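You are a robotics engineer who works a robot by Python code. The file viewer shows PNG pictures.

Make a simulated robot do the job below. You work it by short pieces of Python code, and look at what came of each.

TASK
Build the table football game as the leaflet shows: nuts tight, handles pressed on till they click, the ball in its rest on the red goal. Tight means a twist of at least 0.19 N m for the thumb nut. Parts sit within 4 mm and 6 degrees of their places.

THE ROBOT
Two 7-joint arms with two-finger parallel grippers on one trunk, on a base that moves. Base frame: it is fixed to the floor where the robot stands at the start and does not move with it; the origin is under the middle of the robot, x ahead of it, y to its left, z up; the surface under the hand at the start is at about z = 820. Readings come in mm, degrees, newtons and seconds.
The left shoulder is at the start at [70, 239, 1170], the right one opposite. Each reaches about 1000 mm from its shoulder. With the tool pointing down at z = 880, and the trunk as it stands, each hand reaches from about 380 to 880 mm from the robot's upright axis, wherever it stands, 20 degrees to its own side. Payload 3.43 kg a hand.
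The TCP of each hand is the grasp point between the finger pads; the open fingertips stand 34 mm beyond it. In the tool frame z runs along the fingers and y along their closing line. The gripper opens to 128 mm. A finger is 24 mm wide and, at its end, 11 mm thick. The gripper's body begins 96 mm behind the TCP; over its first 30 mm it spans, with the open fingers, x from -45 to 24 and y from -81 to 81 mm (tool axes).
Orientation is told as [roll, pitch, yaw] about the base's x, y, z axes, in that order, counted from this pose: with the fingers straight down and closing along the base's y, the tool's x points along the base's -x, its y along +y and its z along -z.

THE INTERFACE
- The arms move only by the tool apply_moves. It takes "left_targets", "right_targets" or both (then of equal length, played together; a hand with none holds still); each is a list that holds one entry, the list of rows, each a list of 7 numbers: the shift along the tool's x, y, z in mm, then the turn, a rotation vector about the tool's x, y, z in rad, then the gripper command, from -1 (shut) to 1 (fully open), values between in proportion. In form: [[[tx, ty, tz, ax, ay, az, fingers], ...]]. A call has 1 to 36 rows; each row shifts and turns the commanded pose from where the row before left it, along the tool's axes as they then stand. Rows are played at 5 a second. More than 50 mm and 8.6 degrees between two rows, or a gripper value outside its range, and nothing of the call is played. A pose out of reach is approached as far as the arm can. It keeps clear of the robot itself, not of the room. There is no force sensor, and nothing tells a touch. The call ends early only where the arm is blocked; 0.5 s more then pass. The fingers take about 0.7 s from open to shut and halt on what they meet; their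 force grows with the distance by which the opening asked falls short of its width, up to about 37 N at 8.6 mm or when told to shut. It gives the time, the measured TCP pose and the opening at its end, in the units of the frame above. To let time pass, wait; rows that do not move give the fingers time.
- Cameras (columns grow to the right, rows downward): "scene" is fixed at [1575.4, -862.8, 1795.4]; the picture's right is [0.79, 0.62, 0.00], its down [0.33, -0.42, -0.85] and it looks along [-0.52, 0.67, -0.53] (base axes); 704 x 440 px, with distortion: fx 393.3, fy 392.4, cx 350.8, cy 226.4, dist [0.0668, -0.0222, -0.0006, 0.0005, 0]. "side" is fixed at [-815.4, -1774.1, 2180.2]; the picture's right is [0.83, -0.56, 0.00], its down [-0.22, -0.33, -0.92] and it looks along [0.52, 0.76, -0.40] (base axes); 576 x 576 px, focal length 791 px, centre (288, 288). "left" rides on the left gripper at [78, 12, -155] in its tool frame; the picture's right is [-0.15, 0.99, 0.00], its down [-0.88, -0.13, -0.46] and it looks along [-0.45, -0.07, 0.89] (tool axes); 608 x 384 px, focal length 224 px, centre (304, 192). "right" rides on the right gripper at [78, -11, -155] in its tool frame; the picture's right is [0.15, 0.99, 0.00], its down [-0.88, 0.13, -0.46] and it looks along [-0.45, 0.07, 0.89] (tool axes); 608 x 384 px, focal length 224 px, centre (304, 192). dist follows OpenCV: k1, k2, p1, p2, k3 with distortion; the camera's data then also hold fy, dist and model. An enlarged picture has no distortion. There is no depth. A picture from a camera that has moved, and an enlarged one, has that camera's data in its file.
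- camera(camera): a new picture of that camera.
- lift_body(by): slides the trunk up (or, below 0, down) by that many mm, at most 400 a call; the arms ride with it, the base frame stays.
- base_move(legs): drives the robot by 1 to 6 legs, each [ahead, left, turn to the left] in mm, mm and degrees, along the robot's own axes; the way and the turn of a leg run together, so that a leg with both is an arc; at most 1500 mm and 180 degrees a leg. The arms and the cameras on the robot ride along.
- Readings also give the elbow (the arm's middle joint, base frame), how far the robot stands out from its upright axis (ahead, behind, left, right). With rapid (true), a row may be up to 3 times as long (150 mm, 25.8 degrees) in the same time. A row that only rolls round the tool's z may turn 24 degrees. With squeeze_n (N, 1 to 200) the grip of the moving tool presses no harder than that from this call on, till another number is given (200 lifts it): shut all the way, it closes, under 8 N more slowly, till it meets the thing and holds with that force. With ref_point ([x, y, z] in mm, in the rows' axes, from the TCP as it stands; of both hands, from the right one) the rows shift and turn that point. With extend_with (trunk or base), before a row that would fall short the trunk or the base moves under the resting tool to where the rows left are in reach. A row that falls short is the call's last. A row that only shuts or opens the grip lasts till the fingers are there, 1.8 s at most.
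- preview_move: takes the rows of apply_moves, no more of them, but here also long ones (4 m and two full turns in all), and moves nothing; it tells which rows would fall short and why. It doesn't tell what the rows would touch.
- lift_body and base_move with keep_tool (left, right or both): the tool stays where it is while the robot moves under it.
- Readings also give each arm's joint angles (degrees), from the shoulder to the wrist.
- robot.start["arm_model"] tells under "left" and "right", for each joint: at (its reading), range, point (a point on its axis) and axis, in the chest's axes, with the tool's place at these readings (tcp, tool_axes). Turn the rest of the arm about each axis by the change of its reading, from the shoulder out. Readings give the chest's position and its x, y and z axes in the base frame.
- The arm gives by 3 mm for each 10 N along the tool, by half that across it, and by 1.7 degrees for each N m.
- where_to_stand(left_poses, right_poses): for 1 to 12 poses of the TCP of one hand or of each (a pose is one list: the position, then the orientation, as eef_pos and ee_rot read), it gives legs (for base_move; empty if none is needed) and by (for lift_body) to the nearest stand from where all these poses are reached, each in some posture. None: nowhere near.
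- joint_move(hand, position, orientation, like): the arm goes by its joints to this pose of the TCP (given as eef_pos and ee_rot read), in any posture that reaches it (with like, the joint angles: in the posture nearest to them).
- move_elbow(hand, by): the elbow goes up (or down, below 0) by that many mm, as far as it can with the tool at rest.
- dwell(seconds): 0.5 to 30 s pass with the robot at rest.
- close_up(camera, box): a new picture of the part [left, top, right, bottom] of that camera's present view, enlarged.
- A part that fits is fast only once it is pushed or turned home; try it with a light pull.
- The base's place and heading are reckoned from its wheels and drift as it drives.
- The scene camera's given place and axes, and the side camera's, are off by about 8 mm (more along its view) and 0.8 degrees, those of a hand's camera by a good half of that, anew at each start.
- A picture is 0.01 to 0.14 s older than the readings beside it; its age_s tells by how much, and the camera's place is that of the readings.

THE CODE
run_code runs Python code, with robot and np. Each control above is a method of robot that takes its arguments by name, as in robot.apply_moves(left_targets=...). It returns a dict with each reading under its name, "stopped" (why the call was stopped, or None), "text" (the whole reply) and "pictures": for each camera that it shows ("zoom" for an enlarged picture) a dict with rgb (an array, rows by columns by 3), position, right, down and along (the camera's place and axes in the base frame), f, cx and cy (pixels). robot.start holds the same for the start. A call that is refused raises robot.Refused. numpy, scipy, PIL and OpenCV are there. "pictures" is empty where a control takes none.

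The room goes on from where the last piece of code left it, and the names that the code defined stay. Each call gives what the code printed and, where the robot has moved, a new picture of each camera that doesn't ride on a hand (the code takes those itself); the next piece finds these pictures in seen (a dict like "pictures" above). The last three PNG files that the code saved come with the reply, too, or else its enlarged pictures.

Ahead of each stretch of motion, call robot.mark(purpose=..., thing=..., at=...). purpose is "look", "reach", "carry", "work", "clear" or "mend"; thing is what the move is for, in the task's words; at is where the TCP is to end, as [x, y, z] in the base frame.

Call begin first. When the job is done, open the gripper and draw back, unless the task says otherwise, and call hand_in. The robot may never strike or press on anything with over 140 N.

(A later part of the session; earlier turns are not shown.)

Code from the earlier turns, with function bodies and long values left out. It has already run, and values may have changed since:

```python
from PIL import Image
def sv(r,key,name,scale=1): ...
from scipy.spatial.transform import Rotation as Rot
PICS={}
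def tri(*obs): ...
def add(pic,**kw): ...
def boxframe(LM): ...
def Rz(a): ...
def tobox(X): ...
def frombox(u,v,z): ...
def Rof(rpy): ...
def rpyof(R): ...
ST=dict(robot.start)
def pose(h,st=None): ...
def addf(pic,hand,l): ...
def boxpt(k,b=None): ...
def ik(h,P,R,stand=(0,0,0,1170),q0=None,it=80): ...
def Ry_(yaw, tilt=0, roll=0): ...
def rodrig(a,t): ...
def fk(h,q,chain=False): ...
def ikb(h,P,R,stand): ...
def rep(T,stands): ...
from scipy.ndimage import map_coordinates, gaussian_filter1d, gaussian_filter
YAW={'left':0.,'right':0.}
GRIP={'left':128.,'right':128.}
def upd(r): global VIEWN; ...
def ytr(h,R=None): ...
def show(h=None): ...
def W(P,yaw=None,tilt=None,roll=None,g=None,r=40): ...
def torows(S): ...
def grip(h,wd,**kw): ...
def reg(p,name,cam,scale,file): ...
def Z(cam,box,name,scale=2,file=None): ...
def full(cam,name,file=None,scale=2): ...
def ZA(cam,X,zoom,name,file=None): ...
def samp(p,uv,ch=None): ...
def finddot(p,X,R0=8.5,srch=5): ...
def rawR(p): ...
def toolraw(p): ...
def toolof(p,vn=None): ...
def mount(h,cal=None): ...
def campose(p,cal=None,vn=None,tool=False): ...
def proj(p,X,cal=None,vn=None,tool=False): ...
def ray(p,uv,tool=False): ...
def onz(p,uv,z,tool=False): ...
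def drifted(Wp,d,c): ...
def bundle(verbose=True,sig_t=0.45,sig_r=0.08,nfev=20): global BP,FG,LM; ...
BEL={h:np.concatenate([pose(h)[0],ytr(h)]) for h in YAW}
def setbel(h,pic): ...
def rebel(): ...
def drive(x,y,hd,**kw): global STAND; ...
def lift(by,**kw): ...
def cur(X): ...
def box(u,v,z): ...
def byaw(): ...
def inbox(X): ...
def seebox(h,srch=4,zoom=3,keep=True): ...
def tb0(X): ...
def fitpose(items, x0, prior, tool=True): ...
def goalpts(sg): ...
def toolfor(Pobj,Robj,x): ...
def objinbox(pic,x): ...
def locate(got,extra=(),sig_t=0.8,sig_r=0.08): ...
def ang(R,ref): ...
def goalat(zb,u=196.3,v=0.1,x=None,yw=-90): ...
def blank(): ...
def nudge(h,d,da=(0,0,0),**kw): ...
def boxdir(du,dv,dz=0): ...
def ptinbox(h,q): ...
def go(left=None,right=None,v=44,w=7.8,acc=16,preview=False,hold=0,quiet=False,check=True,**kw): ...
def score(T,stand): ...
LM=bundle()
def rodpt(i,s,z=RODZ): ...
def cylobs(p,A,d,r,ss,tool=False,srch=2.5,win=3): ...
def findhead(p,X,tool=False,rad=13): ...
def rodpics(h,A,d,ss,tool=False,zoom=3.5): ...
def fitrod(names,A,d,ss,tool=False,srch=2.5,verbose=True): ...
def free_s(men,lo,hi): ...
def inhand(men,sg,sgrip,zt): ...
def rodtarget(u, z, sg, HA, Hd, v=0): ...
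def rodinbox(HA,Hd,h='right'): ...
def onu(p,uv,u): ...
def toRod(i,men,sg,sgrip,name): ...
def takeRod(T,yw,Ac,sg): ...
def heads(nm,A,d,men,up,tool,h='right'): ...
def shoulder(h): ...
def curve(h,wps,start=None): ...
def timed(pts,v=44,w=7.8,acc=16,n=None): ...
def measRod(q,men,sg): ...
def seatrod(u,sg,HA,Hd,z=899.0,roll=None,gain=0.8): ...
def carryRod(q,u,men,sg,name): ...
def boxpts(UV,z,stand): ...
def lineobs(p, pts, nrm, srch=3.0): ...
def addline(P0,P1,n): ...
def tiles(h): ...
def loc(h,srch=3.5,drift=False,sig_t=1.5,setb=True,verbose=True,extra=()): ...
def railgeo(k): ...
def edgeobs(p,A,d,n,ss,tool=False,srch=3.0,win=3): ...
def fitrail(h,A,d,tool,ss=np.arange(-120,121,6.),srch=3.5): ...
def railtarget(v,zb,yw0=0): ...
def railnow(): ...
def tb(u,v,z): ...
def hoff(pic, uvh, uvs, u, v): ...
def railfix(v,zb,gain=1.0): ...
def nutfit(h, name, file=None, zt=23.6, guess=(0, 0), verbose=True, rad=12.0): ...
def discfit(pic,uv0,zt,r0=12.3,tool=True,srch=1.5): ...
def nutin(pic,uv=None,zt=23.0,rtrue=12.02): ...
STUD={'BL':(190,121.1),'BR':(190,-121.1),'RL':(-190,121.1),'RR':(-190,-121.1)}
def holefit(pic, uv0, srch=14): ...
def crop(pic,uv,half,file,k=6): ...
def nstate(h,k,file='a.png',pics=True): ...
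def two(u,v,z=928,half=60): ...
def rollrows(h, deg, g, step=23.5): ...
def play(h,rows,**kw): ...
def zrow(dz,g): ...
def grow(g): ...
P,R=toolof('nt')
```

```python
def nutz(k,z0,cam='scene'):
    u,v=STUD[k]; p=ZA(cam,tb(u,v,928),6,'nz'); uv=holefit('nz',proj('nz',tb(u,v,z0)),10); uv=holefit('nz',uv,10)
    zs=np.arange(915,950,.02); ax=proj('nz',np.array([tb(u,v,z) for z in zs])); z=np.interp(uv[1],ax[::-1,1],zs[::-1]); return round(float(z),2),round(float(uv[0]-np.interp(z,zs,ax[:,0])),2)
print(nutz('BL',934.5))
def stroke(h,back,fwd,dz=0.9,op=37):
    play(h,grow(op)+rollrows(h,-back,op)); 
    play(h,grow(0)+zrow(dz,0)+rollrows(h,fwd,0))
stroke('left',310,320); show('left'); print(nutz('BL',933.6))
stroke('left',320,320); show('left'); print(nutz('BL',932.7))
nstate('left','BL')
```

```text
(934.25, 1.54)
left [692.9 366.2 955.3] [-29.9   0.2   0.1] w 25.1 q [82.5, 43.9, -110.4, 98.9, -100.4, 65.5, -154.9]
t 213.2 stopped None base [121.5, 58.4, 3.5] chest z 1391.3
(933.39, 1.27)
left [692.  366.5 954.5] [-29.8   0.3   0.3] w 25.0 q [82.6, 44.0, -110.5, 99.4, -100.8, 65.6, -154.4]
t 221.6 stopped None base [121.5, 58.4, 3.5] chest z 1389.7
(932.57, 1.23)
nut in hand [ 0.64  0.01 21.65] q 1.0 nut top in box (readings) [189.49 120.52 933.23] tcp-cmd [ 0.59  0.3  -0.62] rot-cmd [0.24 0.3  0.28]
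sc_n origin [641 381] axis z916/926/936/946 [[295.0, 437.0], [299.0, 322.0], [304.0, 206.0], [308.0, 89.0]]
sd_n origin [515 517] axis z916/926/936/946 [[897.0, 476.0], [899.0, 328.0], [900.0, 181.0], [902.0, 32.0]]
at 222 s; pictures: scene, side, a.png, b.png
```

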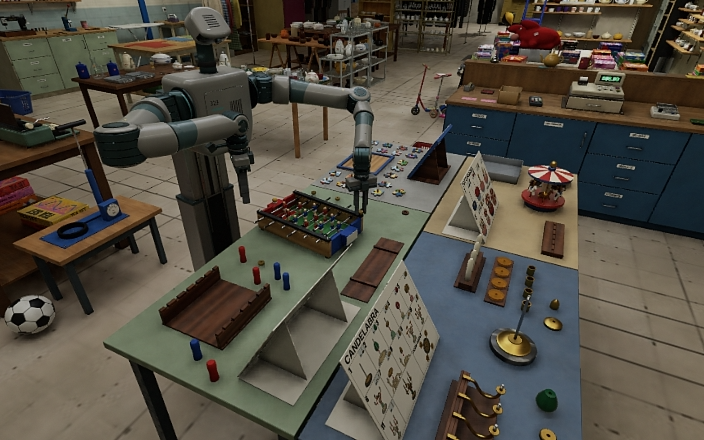

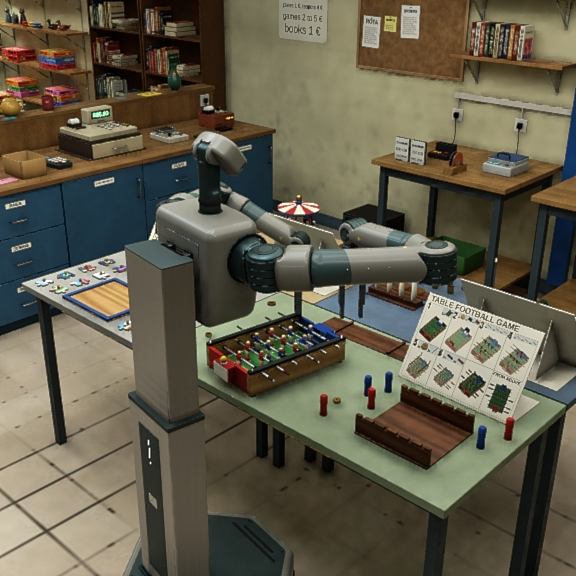

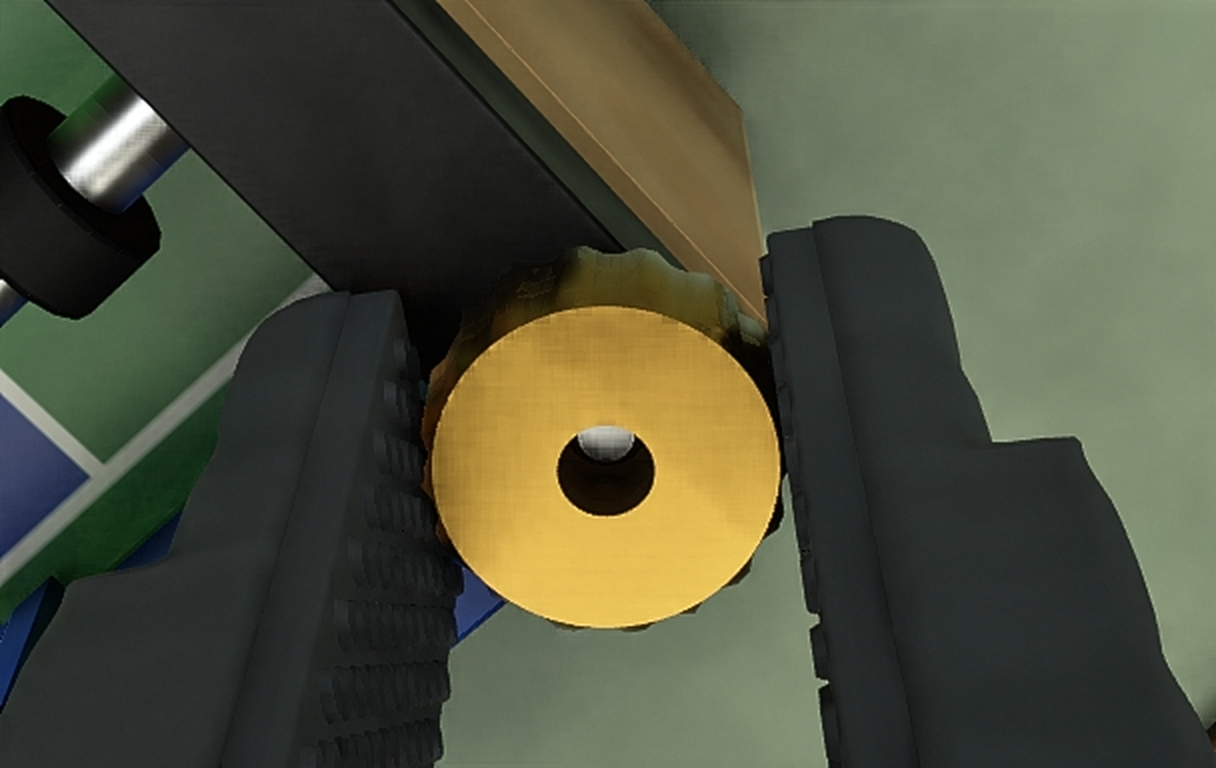

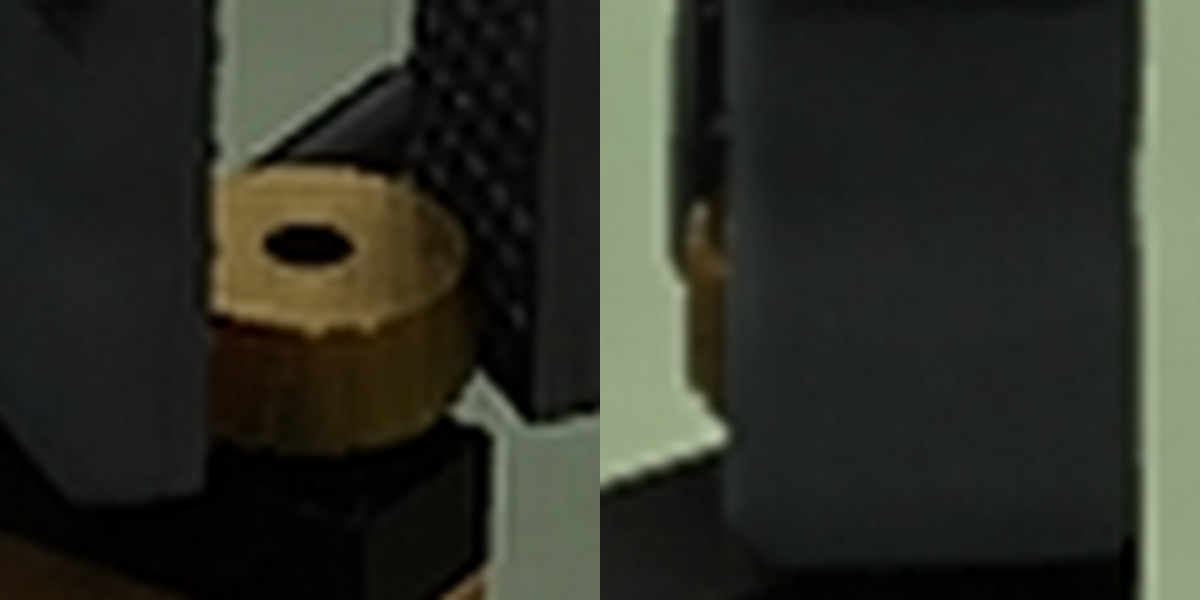

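```python
def knurl(h,name):
    nutfit(h,name,None,zt=40); c,r,q,c2=nutin(name); p=PICS[name]
    out=[]
    for lo,hi,rr,dz in((-55,55,12.55,11.0),(125,235,12.35,0.6)):
        a=np.radians(np.arange(lo,hi,0.5)); X=c2+np.stack([rr*np.cos(a),rr*np.sin(a),0*a+dz],1)
        l=np.log(samp(p,proj(p,X,tool=True))+10); f=l[:,0]-l[:,2]; f=f-gaussian_filter1d(f,25); z=(f*np.hanning(len(a))*np.exp(16j*a)).sum()
        out.append((round(float(np.degrees(np.angle(z))/16),1),round(float(abs(z)),1)))
    return out,c2.round(2)
def pair(n1,n2,file):
    im=Image.new('RGB',(1200,600))
    for i,n in enumerate((n1,n2)):
        a=Image.fromarray(PICS[n]['rgb']); a=a.resize((a.width*2,a.height*2),Image.LANCZOS); c=proj(n,np.array([0,0,26.]),tool=True).astype(int)
        im.paste(a.crop((c[0]-250,c[1]-250,c[0]+250,c[1]+250)).resize((600,600),Image.LANCZOS),(600*i,0))
    im.save(file)
def lag(h): return round(float(ytr(h,toolof(full(h,'_f',None,1))[1])[0]-BEL[h][3]),2)
h='left'
play(h,grow(37)+rollrows(h,-320,37)); play(h,grow(0)); print(knurl(h,'k0'),nutz('BL',932.6),lag(h))
play(h,rollrows(h,320,0)); show(h); print(knurl(h,'k1'),nutz('BL',931.8),lag(h)); pair('k0','k1','a.png')
```

```text
([(6.3, 6.2), (5.2, 12.5)], array([ 0.4 , -0.04, 23.54])) (932.55, 1.14) 0.14
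left [691.9 366.7 955.1] [-29.9  -0.    0.3] w 25.0 q [83.1, 43.9, -111.0, 99.2, -100.2, 65.5, -154.7]
t 230.1 stopped None base [121.5, 58.4, 3.5] chest z 1387.5
([(-0.6, 2.5), (-5.0, 11.4)], array([-0.61,  0.03, 22.43])) (931.91, 1.16) 0.06
at 230 s; pictures: scene, side, a.png
```

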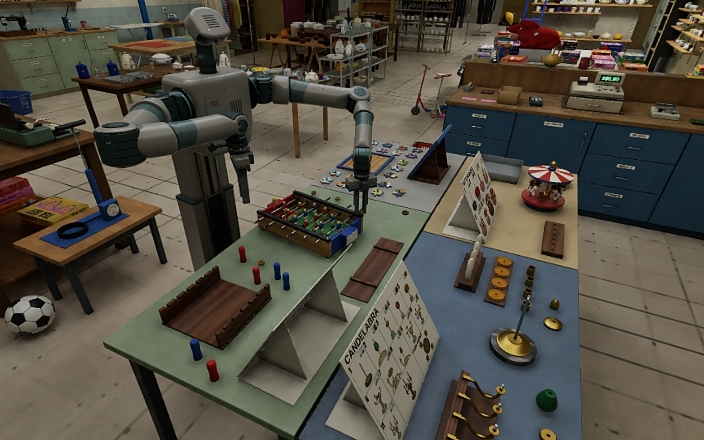

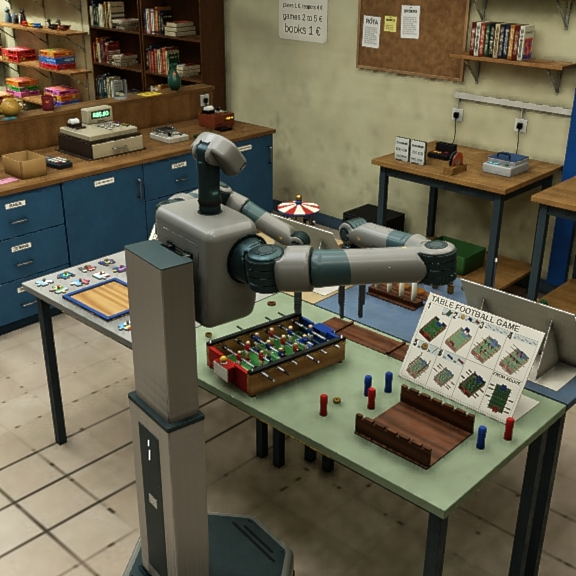

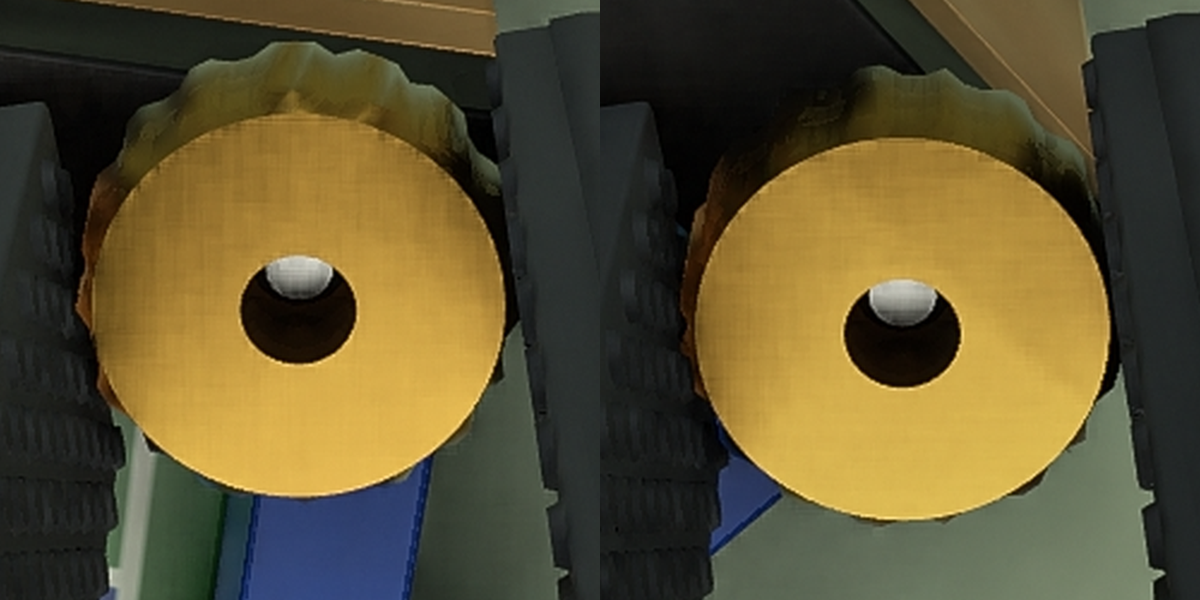

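```python
h='left'
play(h,grow(0),squeeze_n=30); print(knurl(h,'k0'),lag(h),ST['left_grip_width'])
play(h,[[0,0,0,0,0,float(np.radians(3)),-1]]*4); show(h); print(knurl(h,'k1'),nutz('BL',931.8),[lag(h) for i in range(2)],BEL[h]); pair('k0','k1','a.png')
```

```text
([(-1.5, 1.9), (-5.1, 11.2)], array([-0.6 ,  0.02, 22.41])) 0.03 24.6
left [694.1 364.6 954.2] [-41.7  -0.    0.2] w 24.6 q [83.4, 43.6, -111.4, 99.0, -100.0, 65.3, -166.5]
t 231.8 stopped None base [121.5, 58.4, 3.5] chest z 1387.5
([(-11.1, 4.1), (6.5, 9.5)], array([ 0.82, -0.01, 22.72])) (931.91, 1.0) [0.3, 0.3] [691.15 365.82 955.5  -42.    -0.     0.  ]
at 232 s; pictures: scene, side, a.png
```

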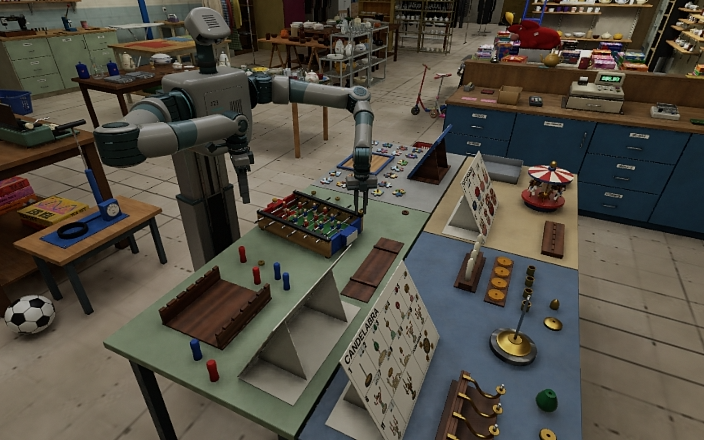

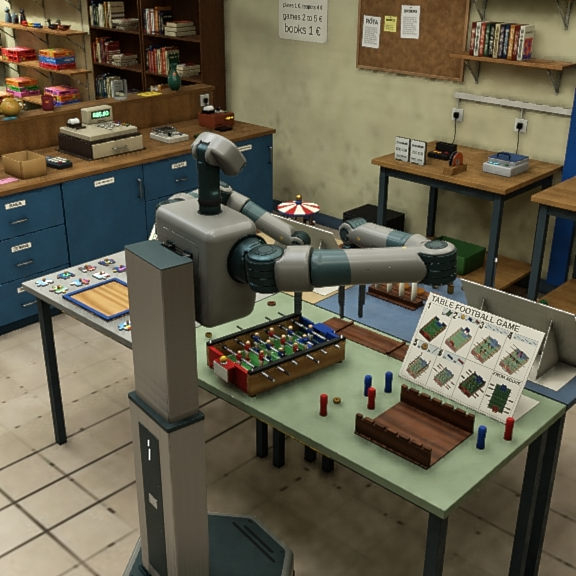

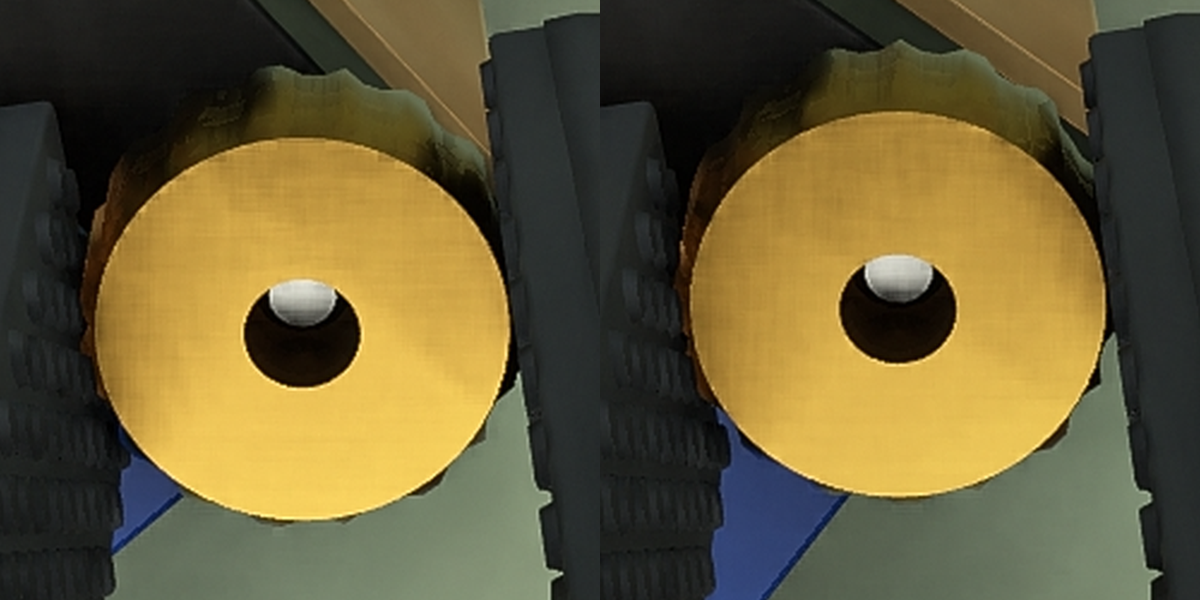

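```python
h='left'; N2=cur(LM['nut2']); print(N2, cur(LM['nut3']))
N2=N2+ (np.array([526.4,599.9,835.4])-cur(LM['nut3']))*0.5
robot.mark(purpose='clear',thing='thumb nut',at=[float(x) for x in BEL[h][:3]+[0,0,40]])
play(h,grow(42),squeeze_n=18)
P=BEL[h][:3]
robot.mark(purpose='reach',thing='thumb nut',at=[float(N2[0]),float(N2[1]),859.])
go(left=[W([P[0],P[1],995],-38,r=22),W([N2[0]+40,N2[1]-10,985],85,r=60),W([N2[0],N2[1],883],115)])
nutfit(h,'nt','a.png',zt=48)
def nutat(pic,srch=4):
    P,R=toolof(pic); zt=P[2]-835.3; p=PICS[pic]
    rgb=p['rgb'].astype(float); m=(rgb[...,0]>rgb[...,2]*1.6)&(rgb[...,0]>rgb[...,1]*1.1)&(rgb[...,0]>70)
    from scipy.ndimage import label,binary_fill_holes,center_of_mass
    L,n=label(m); k=np.argmax(np.bincount(L.ravel())[1:])+1; hole=binary_fill_holes(L==k)&(L!=k); L2,n2=label(hole); k2=np.argmax(np.bincount(L2.ravel())[1:])+1
    cy,cx=center_of_mass(L2==k2); c,r,q,c2=nutin(pic,(np.array([cx,cy])+.5)*p['scale'],zt)
    print('nut: tool by height',c.round(2),'r %.2f q %.2f'%(r,q),'by size',c2.round(2),'world',(P+R@c).round(1)); return (c+c2)/2
c=nutat('nt')
```

```text
[414.87 543.47 834.85] [527.21 600.69 834.85]
left n 24 err [ 0.14 -0.87  0.8 ] [ 0.1 -0.1  0.1]
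left [414.6 542.2 883.8] [115.1  -0.1   0.1] w 41.5 q [69.1, 81.5, -118.7, 123.3, -125.3, 52.7, -13.5]
t 237.7 stopped None base [121.5, 58.4, 3.5] chest z 1387.0
nut: tool by height [ 0.1  -1.   48.79] r 12.01 q 1.00 by size [ 0.06 -1.01 48.91] world [415.  542.6 835.3]
at 238 s; pictures: scene, side, a.png
```

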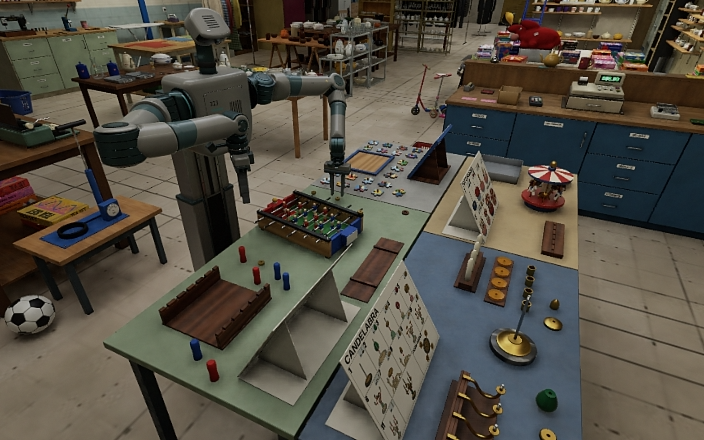

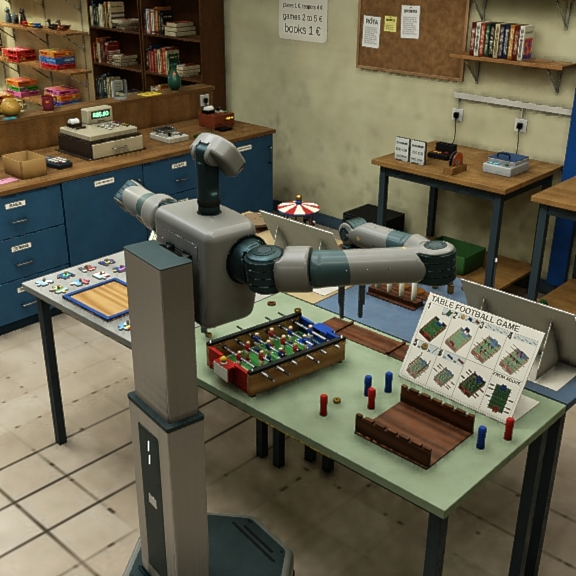

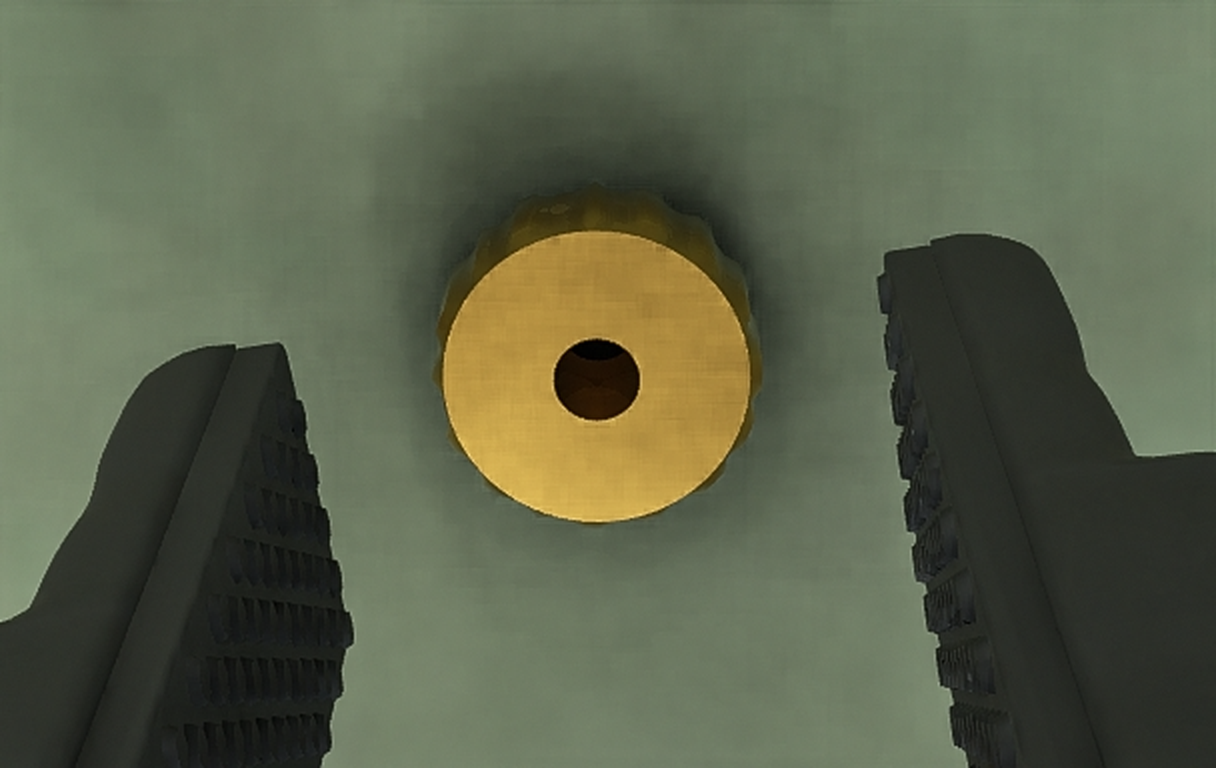

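```python
def picknut(h,c):
    R=Ry_(*BEL[h][3:6]); d=R@np.array([0.85*c[0],0.85*c[1],c[2]-23.4])
    nudge(h,d,v=12,acc=8); nutfit(h,'nt',None,zt=24); c=nutat('nt')
    if abs(c[0])>0.7: nudge(h,R@np.array([0.85*c[0],0.85*c[1],0]))
    grip(h,0,squeeze_n=18); nutfit(h,'nt','a.png',zt=24); c2=nutin('nt')[3]; print('held',c2); return c2
NH={}
NH['left']=picknut('left',c)
stand=(121.5,58.4,3.5,1387.9)
for yw in (250,260,270): print(yw,ik('left',box(190,-121.1,965),Ry_(yw),stand,[70,47,-85,102,-105,83,150])[0].round())
P=BEL['left'][:3]; S=box(190,-121.1,998)
go(left=[W([P[0],P[1],910],117,r=25),W([470,480,1010],160,r=60),W(S,260)],preview=True)
```

```text
nut: tool by height [-0.13  0.75 23.08] r 12.08 q 1.00 by size [ 0.2   0.8  22.28] world [413.5 542.9 835.3]
left [414.1 542.4 857.9] [115.   -0.    0.1] w 25.3 q [66.1, 78.8, -119.1, 119.8, -127.4, 49.5, -11.9]
t 240.1 stopped None base [121.5, 58.4, 3.5] chest z 1387.0
held [ 0.54 -0.06 22.3 ]
250 [  73.   18.  -94.   91. -107.   81.  141.]
260 [  71.   18.  -91.   91. -108.   83.  151.]
270 [  68.   18.  -87.   91. -111.   87.  159.]
23 rows: every row is in reach
at 240 s; pictures: scene, side, a.png
```

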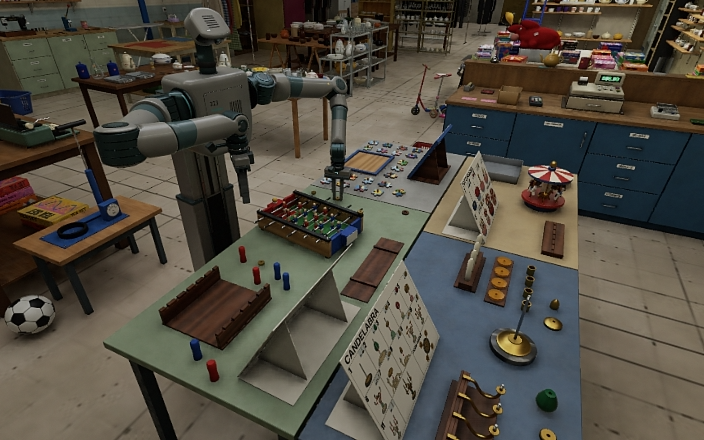

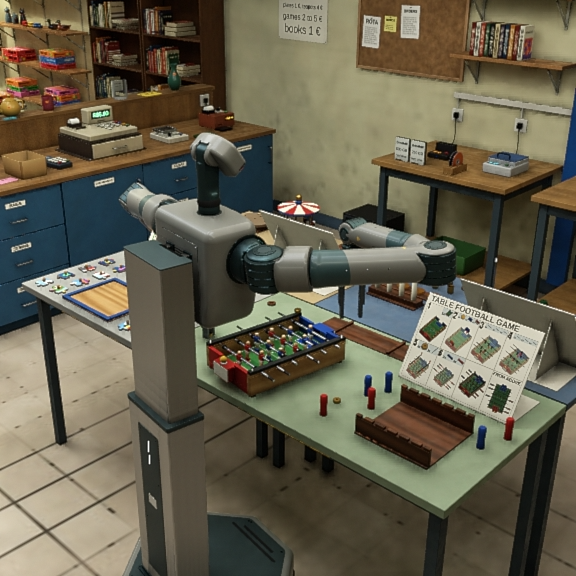

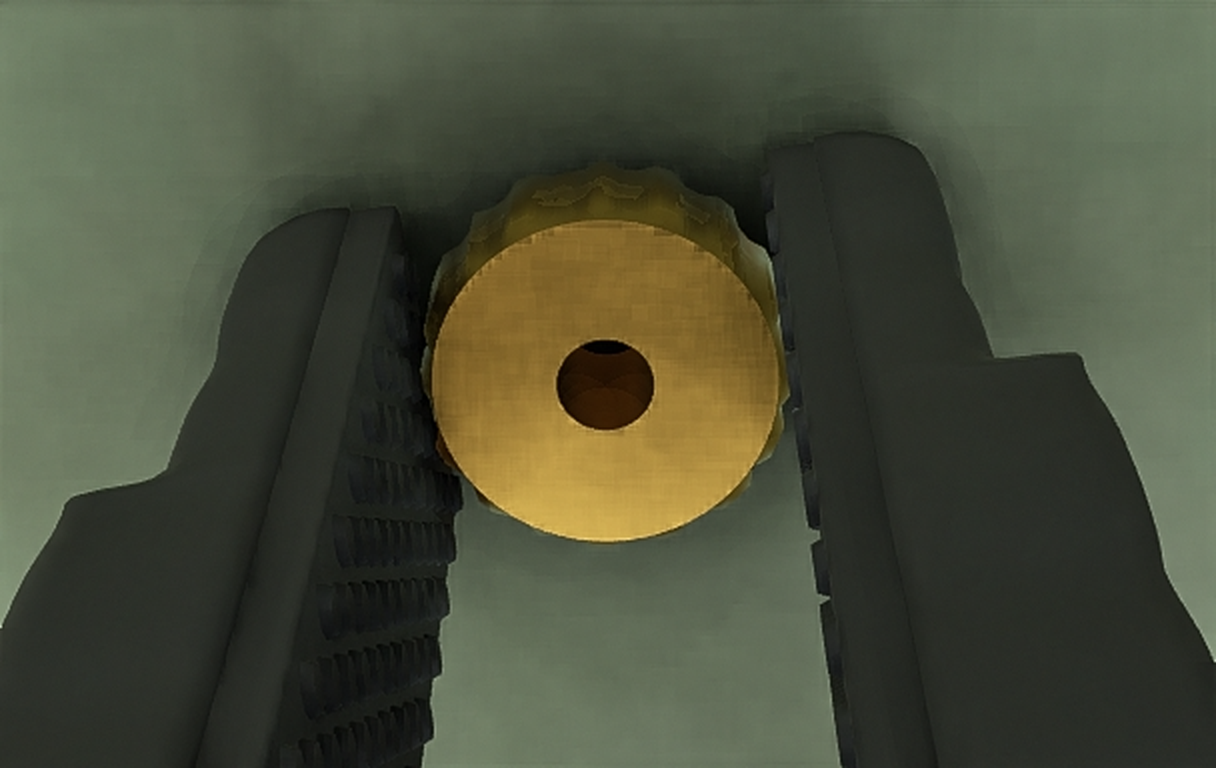

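```python
P=BEL['left'][:3]; S=box(190,-121.1,1000)
robot.mark(purpose='carry',thing='thumb nut',at=[float(x) for x in box(190,-121.1,960)])
go(left=[W([P[0],P[1],910],117,r=25),W([470,480,1010],160,r=60),W(S,265)])
def overstud(h,k,file='a.png'):
    nutfit(h,'nt',file,zt=60); c2=nutin('nt')[3]; loc(h,setb=False)
    P,R=toolof('nt'); nb=P+R@(c2+[0,0,15.7]); print('held',c2.round(2),'nut bottom in box',inbox(nb),'stud predicted px',proj('nt',box(*STUD[k],925.8)).round()); return nb
nb=overstud('left','BR')
```

```text
left n 23 err [ 2.09 -0.85 -0.5 ] [ 0.3 -0.   0.1]
left [708.8 124.5 999.5] [265.3  -0.    0.1] w 25.3 q [74.0, 19.0, -90.2, 93.5, -105.8, 85.4, 157.0]
t 245.3 stopped None base [121.5, 58.4, 3.5] chest z 1387.0
left loc n 131 inl 130 fix [-0.09  0.58  0.22  0.    0.04 -0.07] sd [0.08 0.15 0.27] drift [-1.91 -0.23 -0.15] actual-cmd [ 2.02  0.05 -0.4   0.15 -0.08  0.06]
held [ 0.71 -0.03 22.1 ] nut bottom in box [ 192.14 -120.42  961.8 ] stud predicted px [588. 334.]
at 245 s; pictures: scene, side, a.png
```

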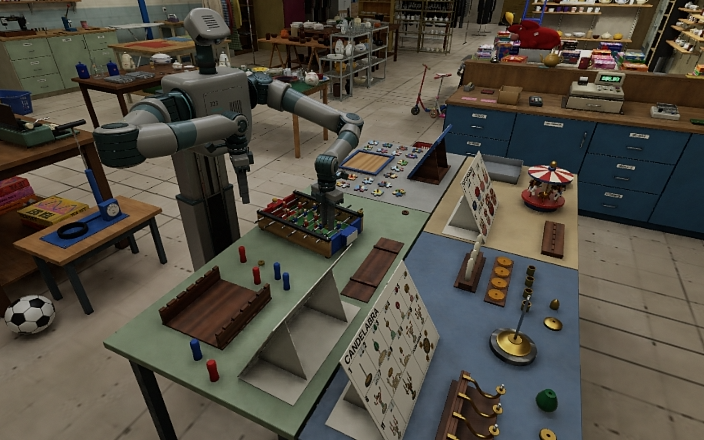

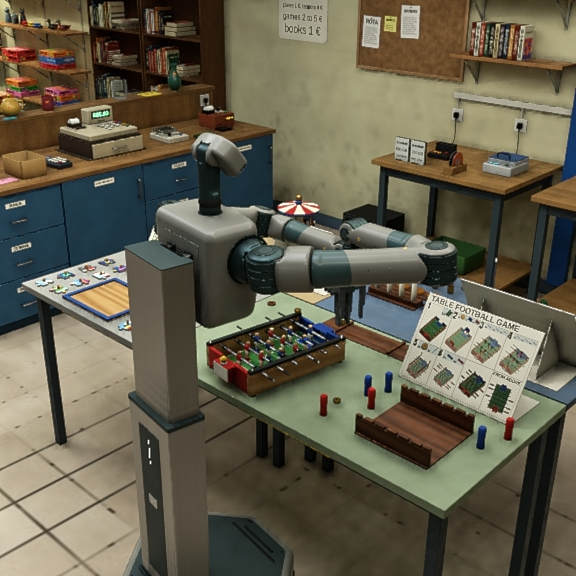

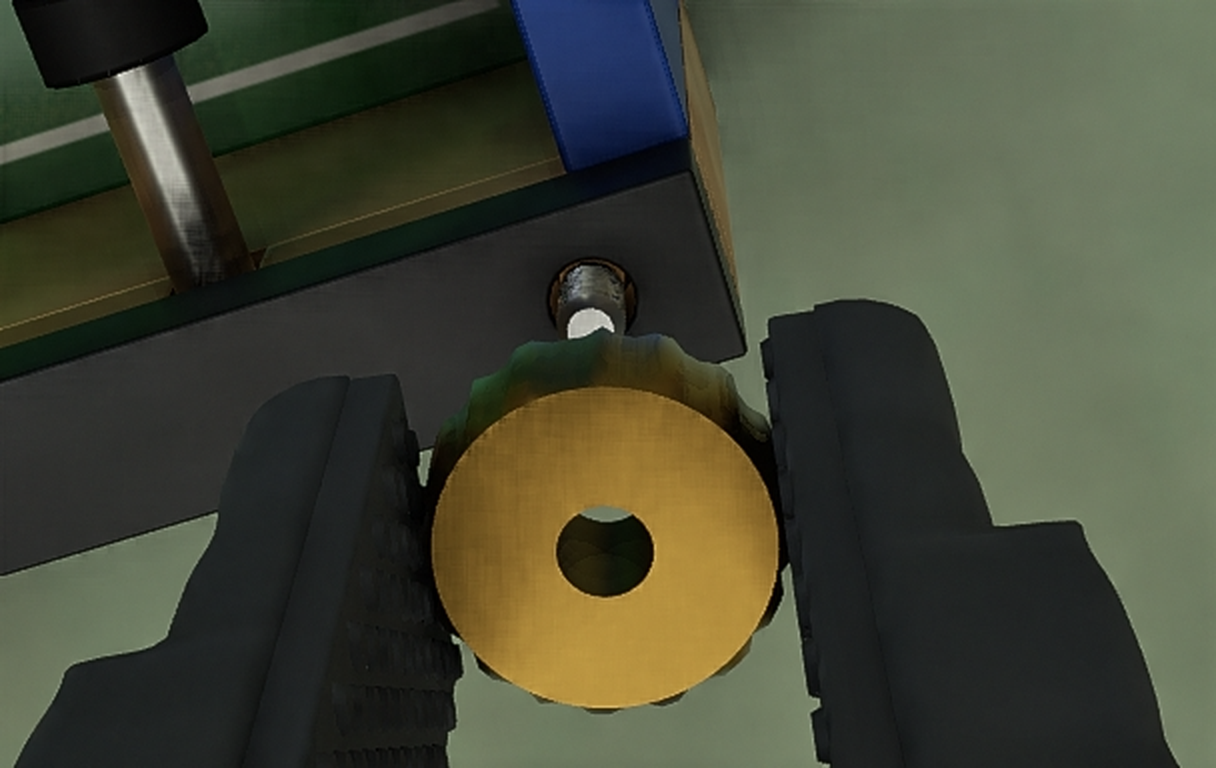

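```python
def tostud(h,k,uv,nb,gap=2.0):
    X=onz('nt',uv,925.8); SB[k]=inbox(X); d=X-nb; print('stud in box',SB[k],'d',d)
    nudge(h,[d[0],d[1],d[2]+gap],v=12,acc=8)
    nutfit(h,'nt','a.png',zt=40); c2=nutin('nt')[3]; loc(h,setb=False); P,R=toolof('nt'); nb=P+R@(c2+[0,0,15.7]); e=inbox(nb)-SB[k]; print('held',c2.round(2),'nut bottom - stud top (box axes)',e)
    two(*STUD[k],z=932); return e
SB={}
e=tostud('left','BR',(590.5,329),nb)
```

```text
stud in box [ 190.33 -120.73  925.8 ] d [ -1.79  -0.42 -36.  ]
left loc n 113 inl 109 fix [-0.09 -0.19 -0.31  0.09  0.06  0.04] sd [0.09 0.17 0.28] drift [-1.91 -0.23 -0.15] actual-cmd [ 1.19  0.46  0.39  0.12 -0.06  0.05]
held [ 0.71 -0.03 22.12] nut bottom - stud top (box axes) [-0.82  0.44  2.77]
sc_n origin [641 379] axis z916/926/936/946 [[304.0, 500.0], [302.0, 376.0], [300.0, 250.0], [298.0, 125.0]]
sd_n origin [513 519] axis z916/926/936/946 [[890.0, 549.0], [895.0, 394.0], [901.0, 239.0], [907.0, 83.0]]
at 247 s; pictures: scene, side, a.png, b.png
```

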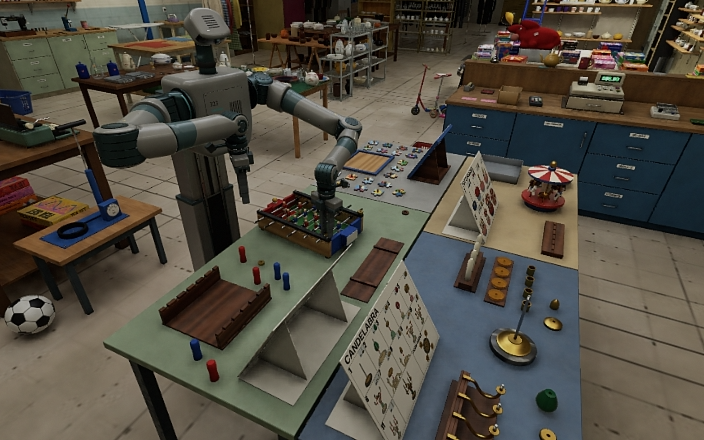

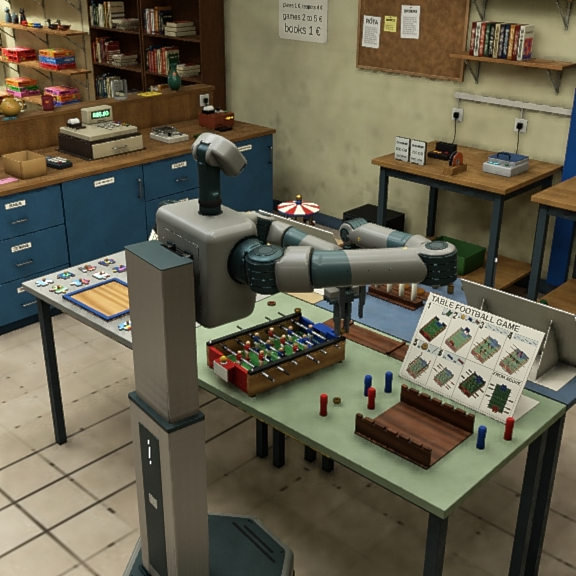

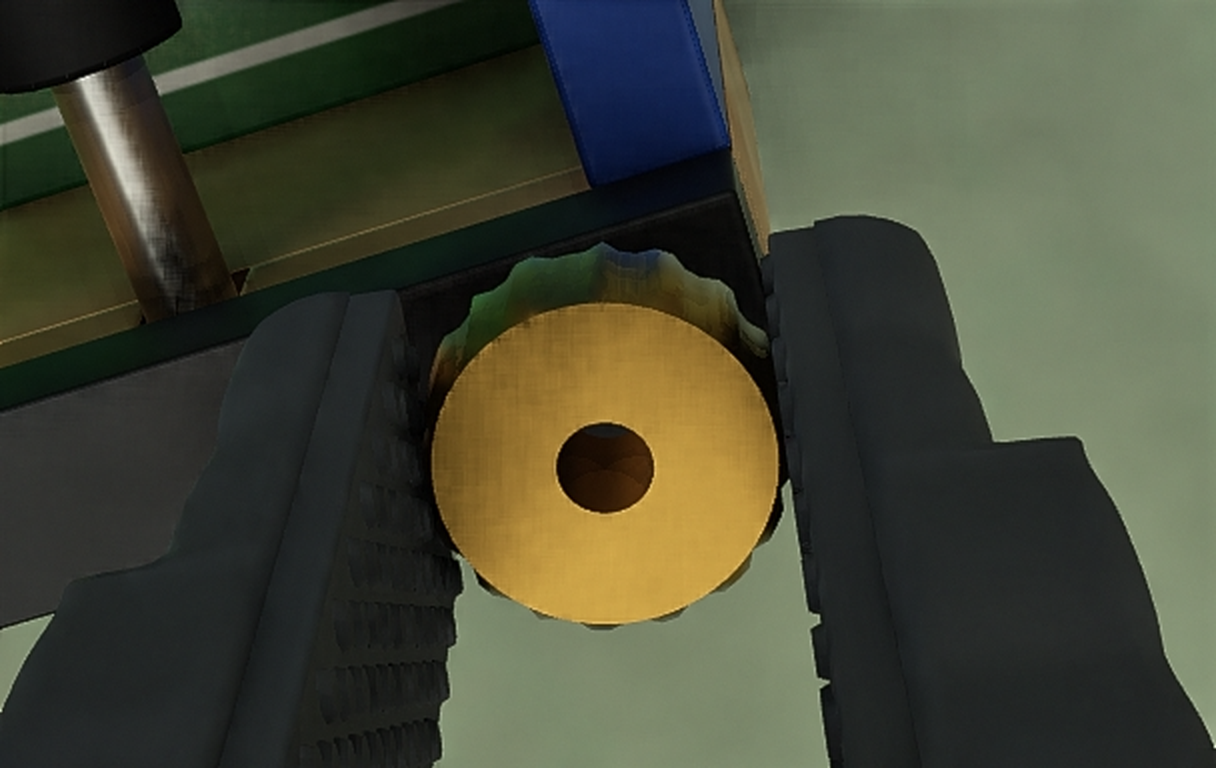

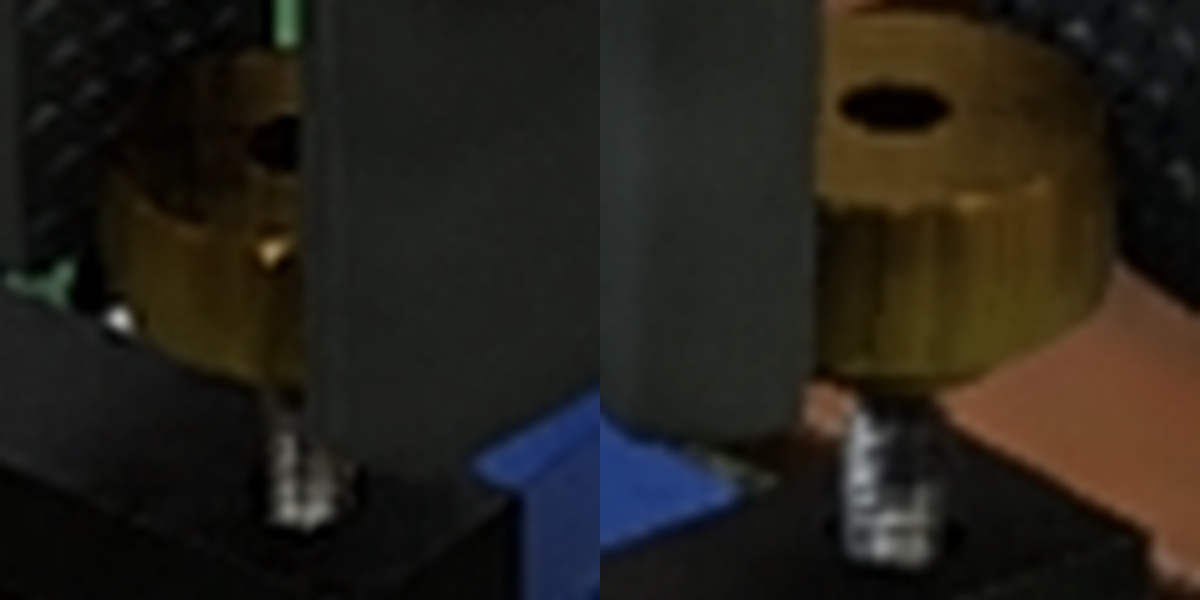

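```python
h='left'
def seton(h,k,dxy,dz):
    p1=BEL[h][:3]+boxdir(dxy[0],dxy[1],-1.0); p2=p1+[0,0,-dz+1]
    go(**{h:[W(p1,r=0.5),W(p2)]},v=2,acc=1.5,quiet=True)
    nutfit(h,'nt',None,zt=40); c2=nutin('nt')[3]; loc(h,setb=False); P,R=toolof('nt'); top=inbox(P+R@c2); print('held',c2.round(2),'nut top',top,'vs stud',top[:2]-SB[k][:2]); return top
top=seton(h,'BR',(0.65,-0.35),7.8); two(*STUD['BR'])
```

```text
left loc n 109 inl 108 fix [ 0.77  0.76 -0.2   0.11 -0.    0.04] sd [0.08 0.15 0.24] drift [-1.91 -0.23 -0.15] actual-cmd [1.44 0.76 0.4  0.09 0.04 0.07]
held [ 0.35 -0.   22.58] nut top [ 190.4  -120.77  936.03] vs stud [ 0.07 -0.03]
sc_n origin [642 383] axis z916/926/936/946 [[300.0, 446.0], [298.0, 323.0], [296.0, 200.0], [294.0, 75.0]]
sd_n origin [512 520] axis z916/926/936/946 [[895.0, 484.0], [900.0, 329.0], [906.0, 174.0], [912.0, 18.0]]
at 249 s; pictures: scene, side, b.png
```

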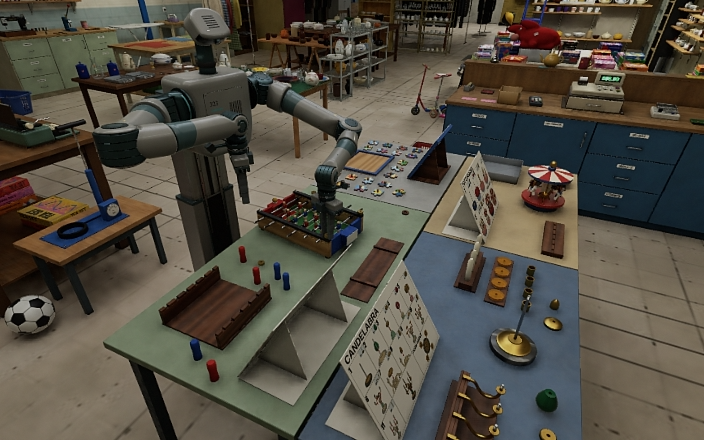

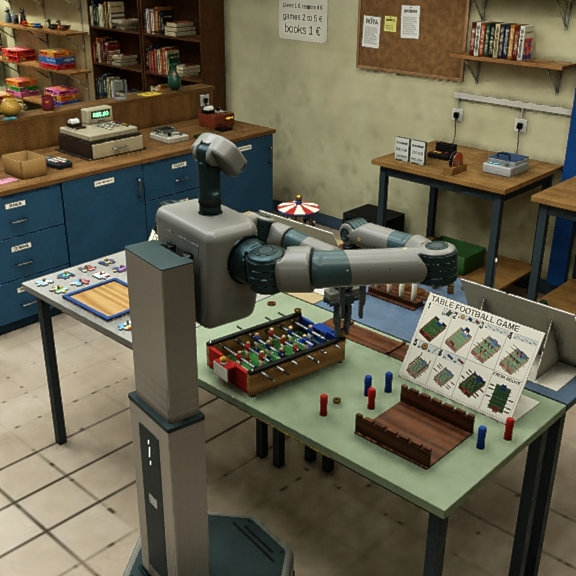

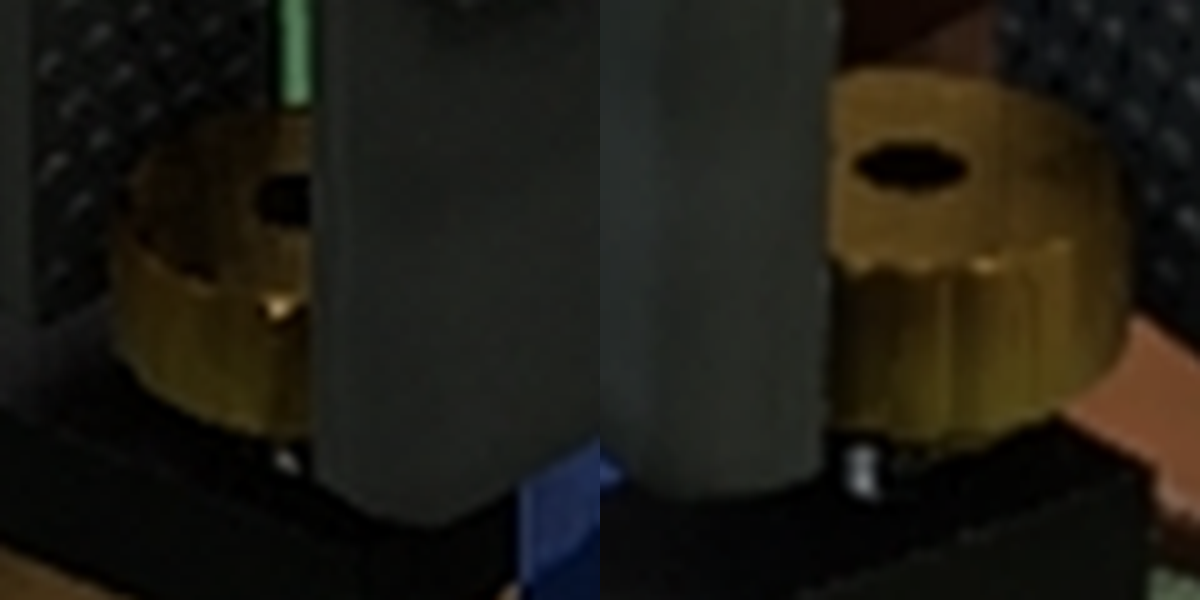

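```python
h='left'; k='BR'
def ntop(h):
    nutfit(h,'nt',None,zt=40); c2=nutin('nt')[3]; loc(h,setb=False,verbose=False); P,R=toolof('nt'); return inbox(P+R@c2).round(2),c2.round(2)
robot.mark(purpose='work',thing='thumb nut',at=[float(x) for x in box(190,-121.1,954)])
play(h,zrow(1.3,0)+rollrows(h,315,0)); t,c2=ntop(h); print(t,c2,nutz(k,935.2),nutz(k,935.5,'side'),ST[h+'_joint angles'])
assert 934.3<t[2]<935.9
for i in range(3):
    dz=float(np.clip(0.9+(c2[2]-22.4),0,1.6))
    stroke(h,315,315,dz); t,c2=ntop(h); print(t,c2,nutz(k,t[2]-.3),nutz(k,t[2],'side'),ST[h+'_joint angles'])
two(*STUD[k])
```

```text
[ 190.24 -120.67  935.62] [ 0.35  0.   22.24] (935.05, 0.67) (939.87, 5.1) [84.6, 15.5, -112.6, 91.0, -96.6, 66.1, -155.1]
[ 190.36 -120.62  934.88] [ 0.22 -0.05 21.52] (934.14, 0.83) (938.69, -9.7) [83.9, 15.3, -112.6, 90.2, -96.5, 65.9, -155.8]
[ 190.32 -120.8   933.69] [-0.48 -0.04 22.57] (933.35, 0.73) (938.48, 6.33) [84.6, 15.5, -112.8, 90.8, -96.3, 65.8, -155.4]
[ 190.26 -120.75  933.06] [-0.03 -0.04 22.35] (932.43, 0.88) (938.01, 1.23) [84.6, 15.1, -113.3, 90.3, -95.9, 65.6, -155.5]
sc_n origin [642 383] axis z916/926/936/946 [[300.0, 446.0], [298.0, 323.0], [296.0, 200.0], [294.0, 75.0]]
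sd_n origin [512 520] axis z916/926/936/946 [[895.0, 484.0], [900.0, 329.0], [906.0, 174.0], [912.0, 18.0]]
at 278 s; pictures: scene, side, b.png
```

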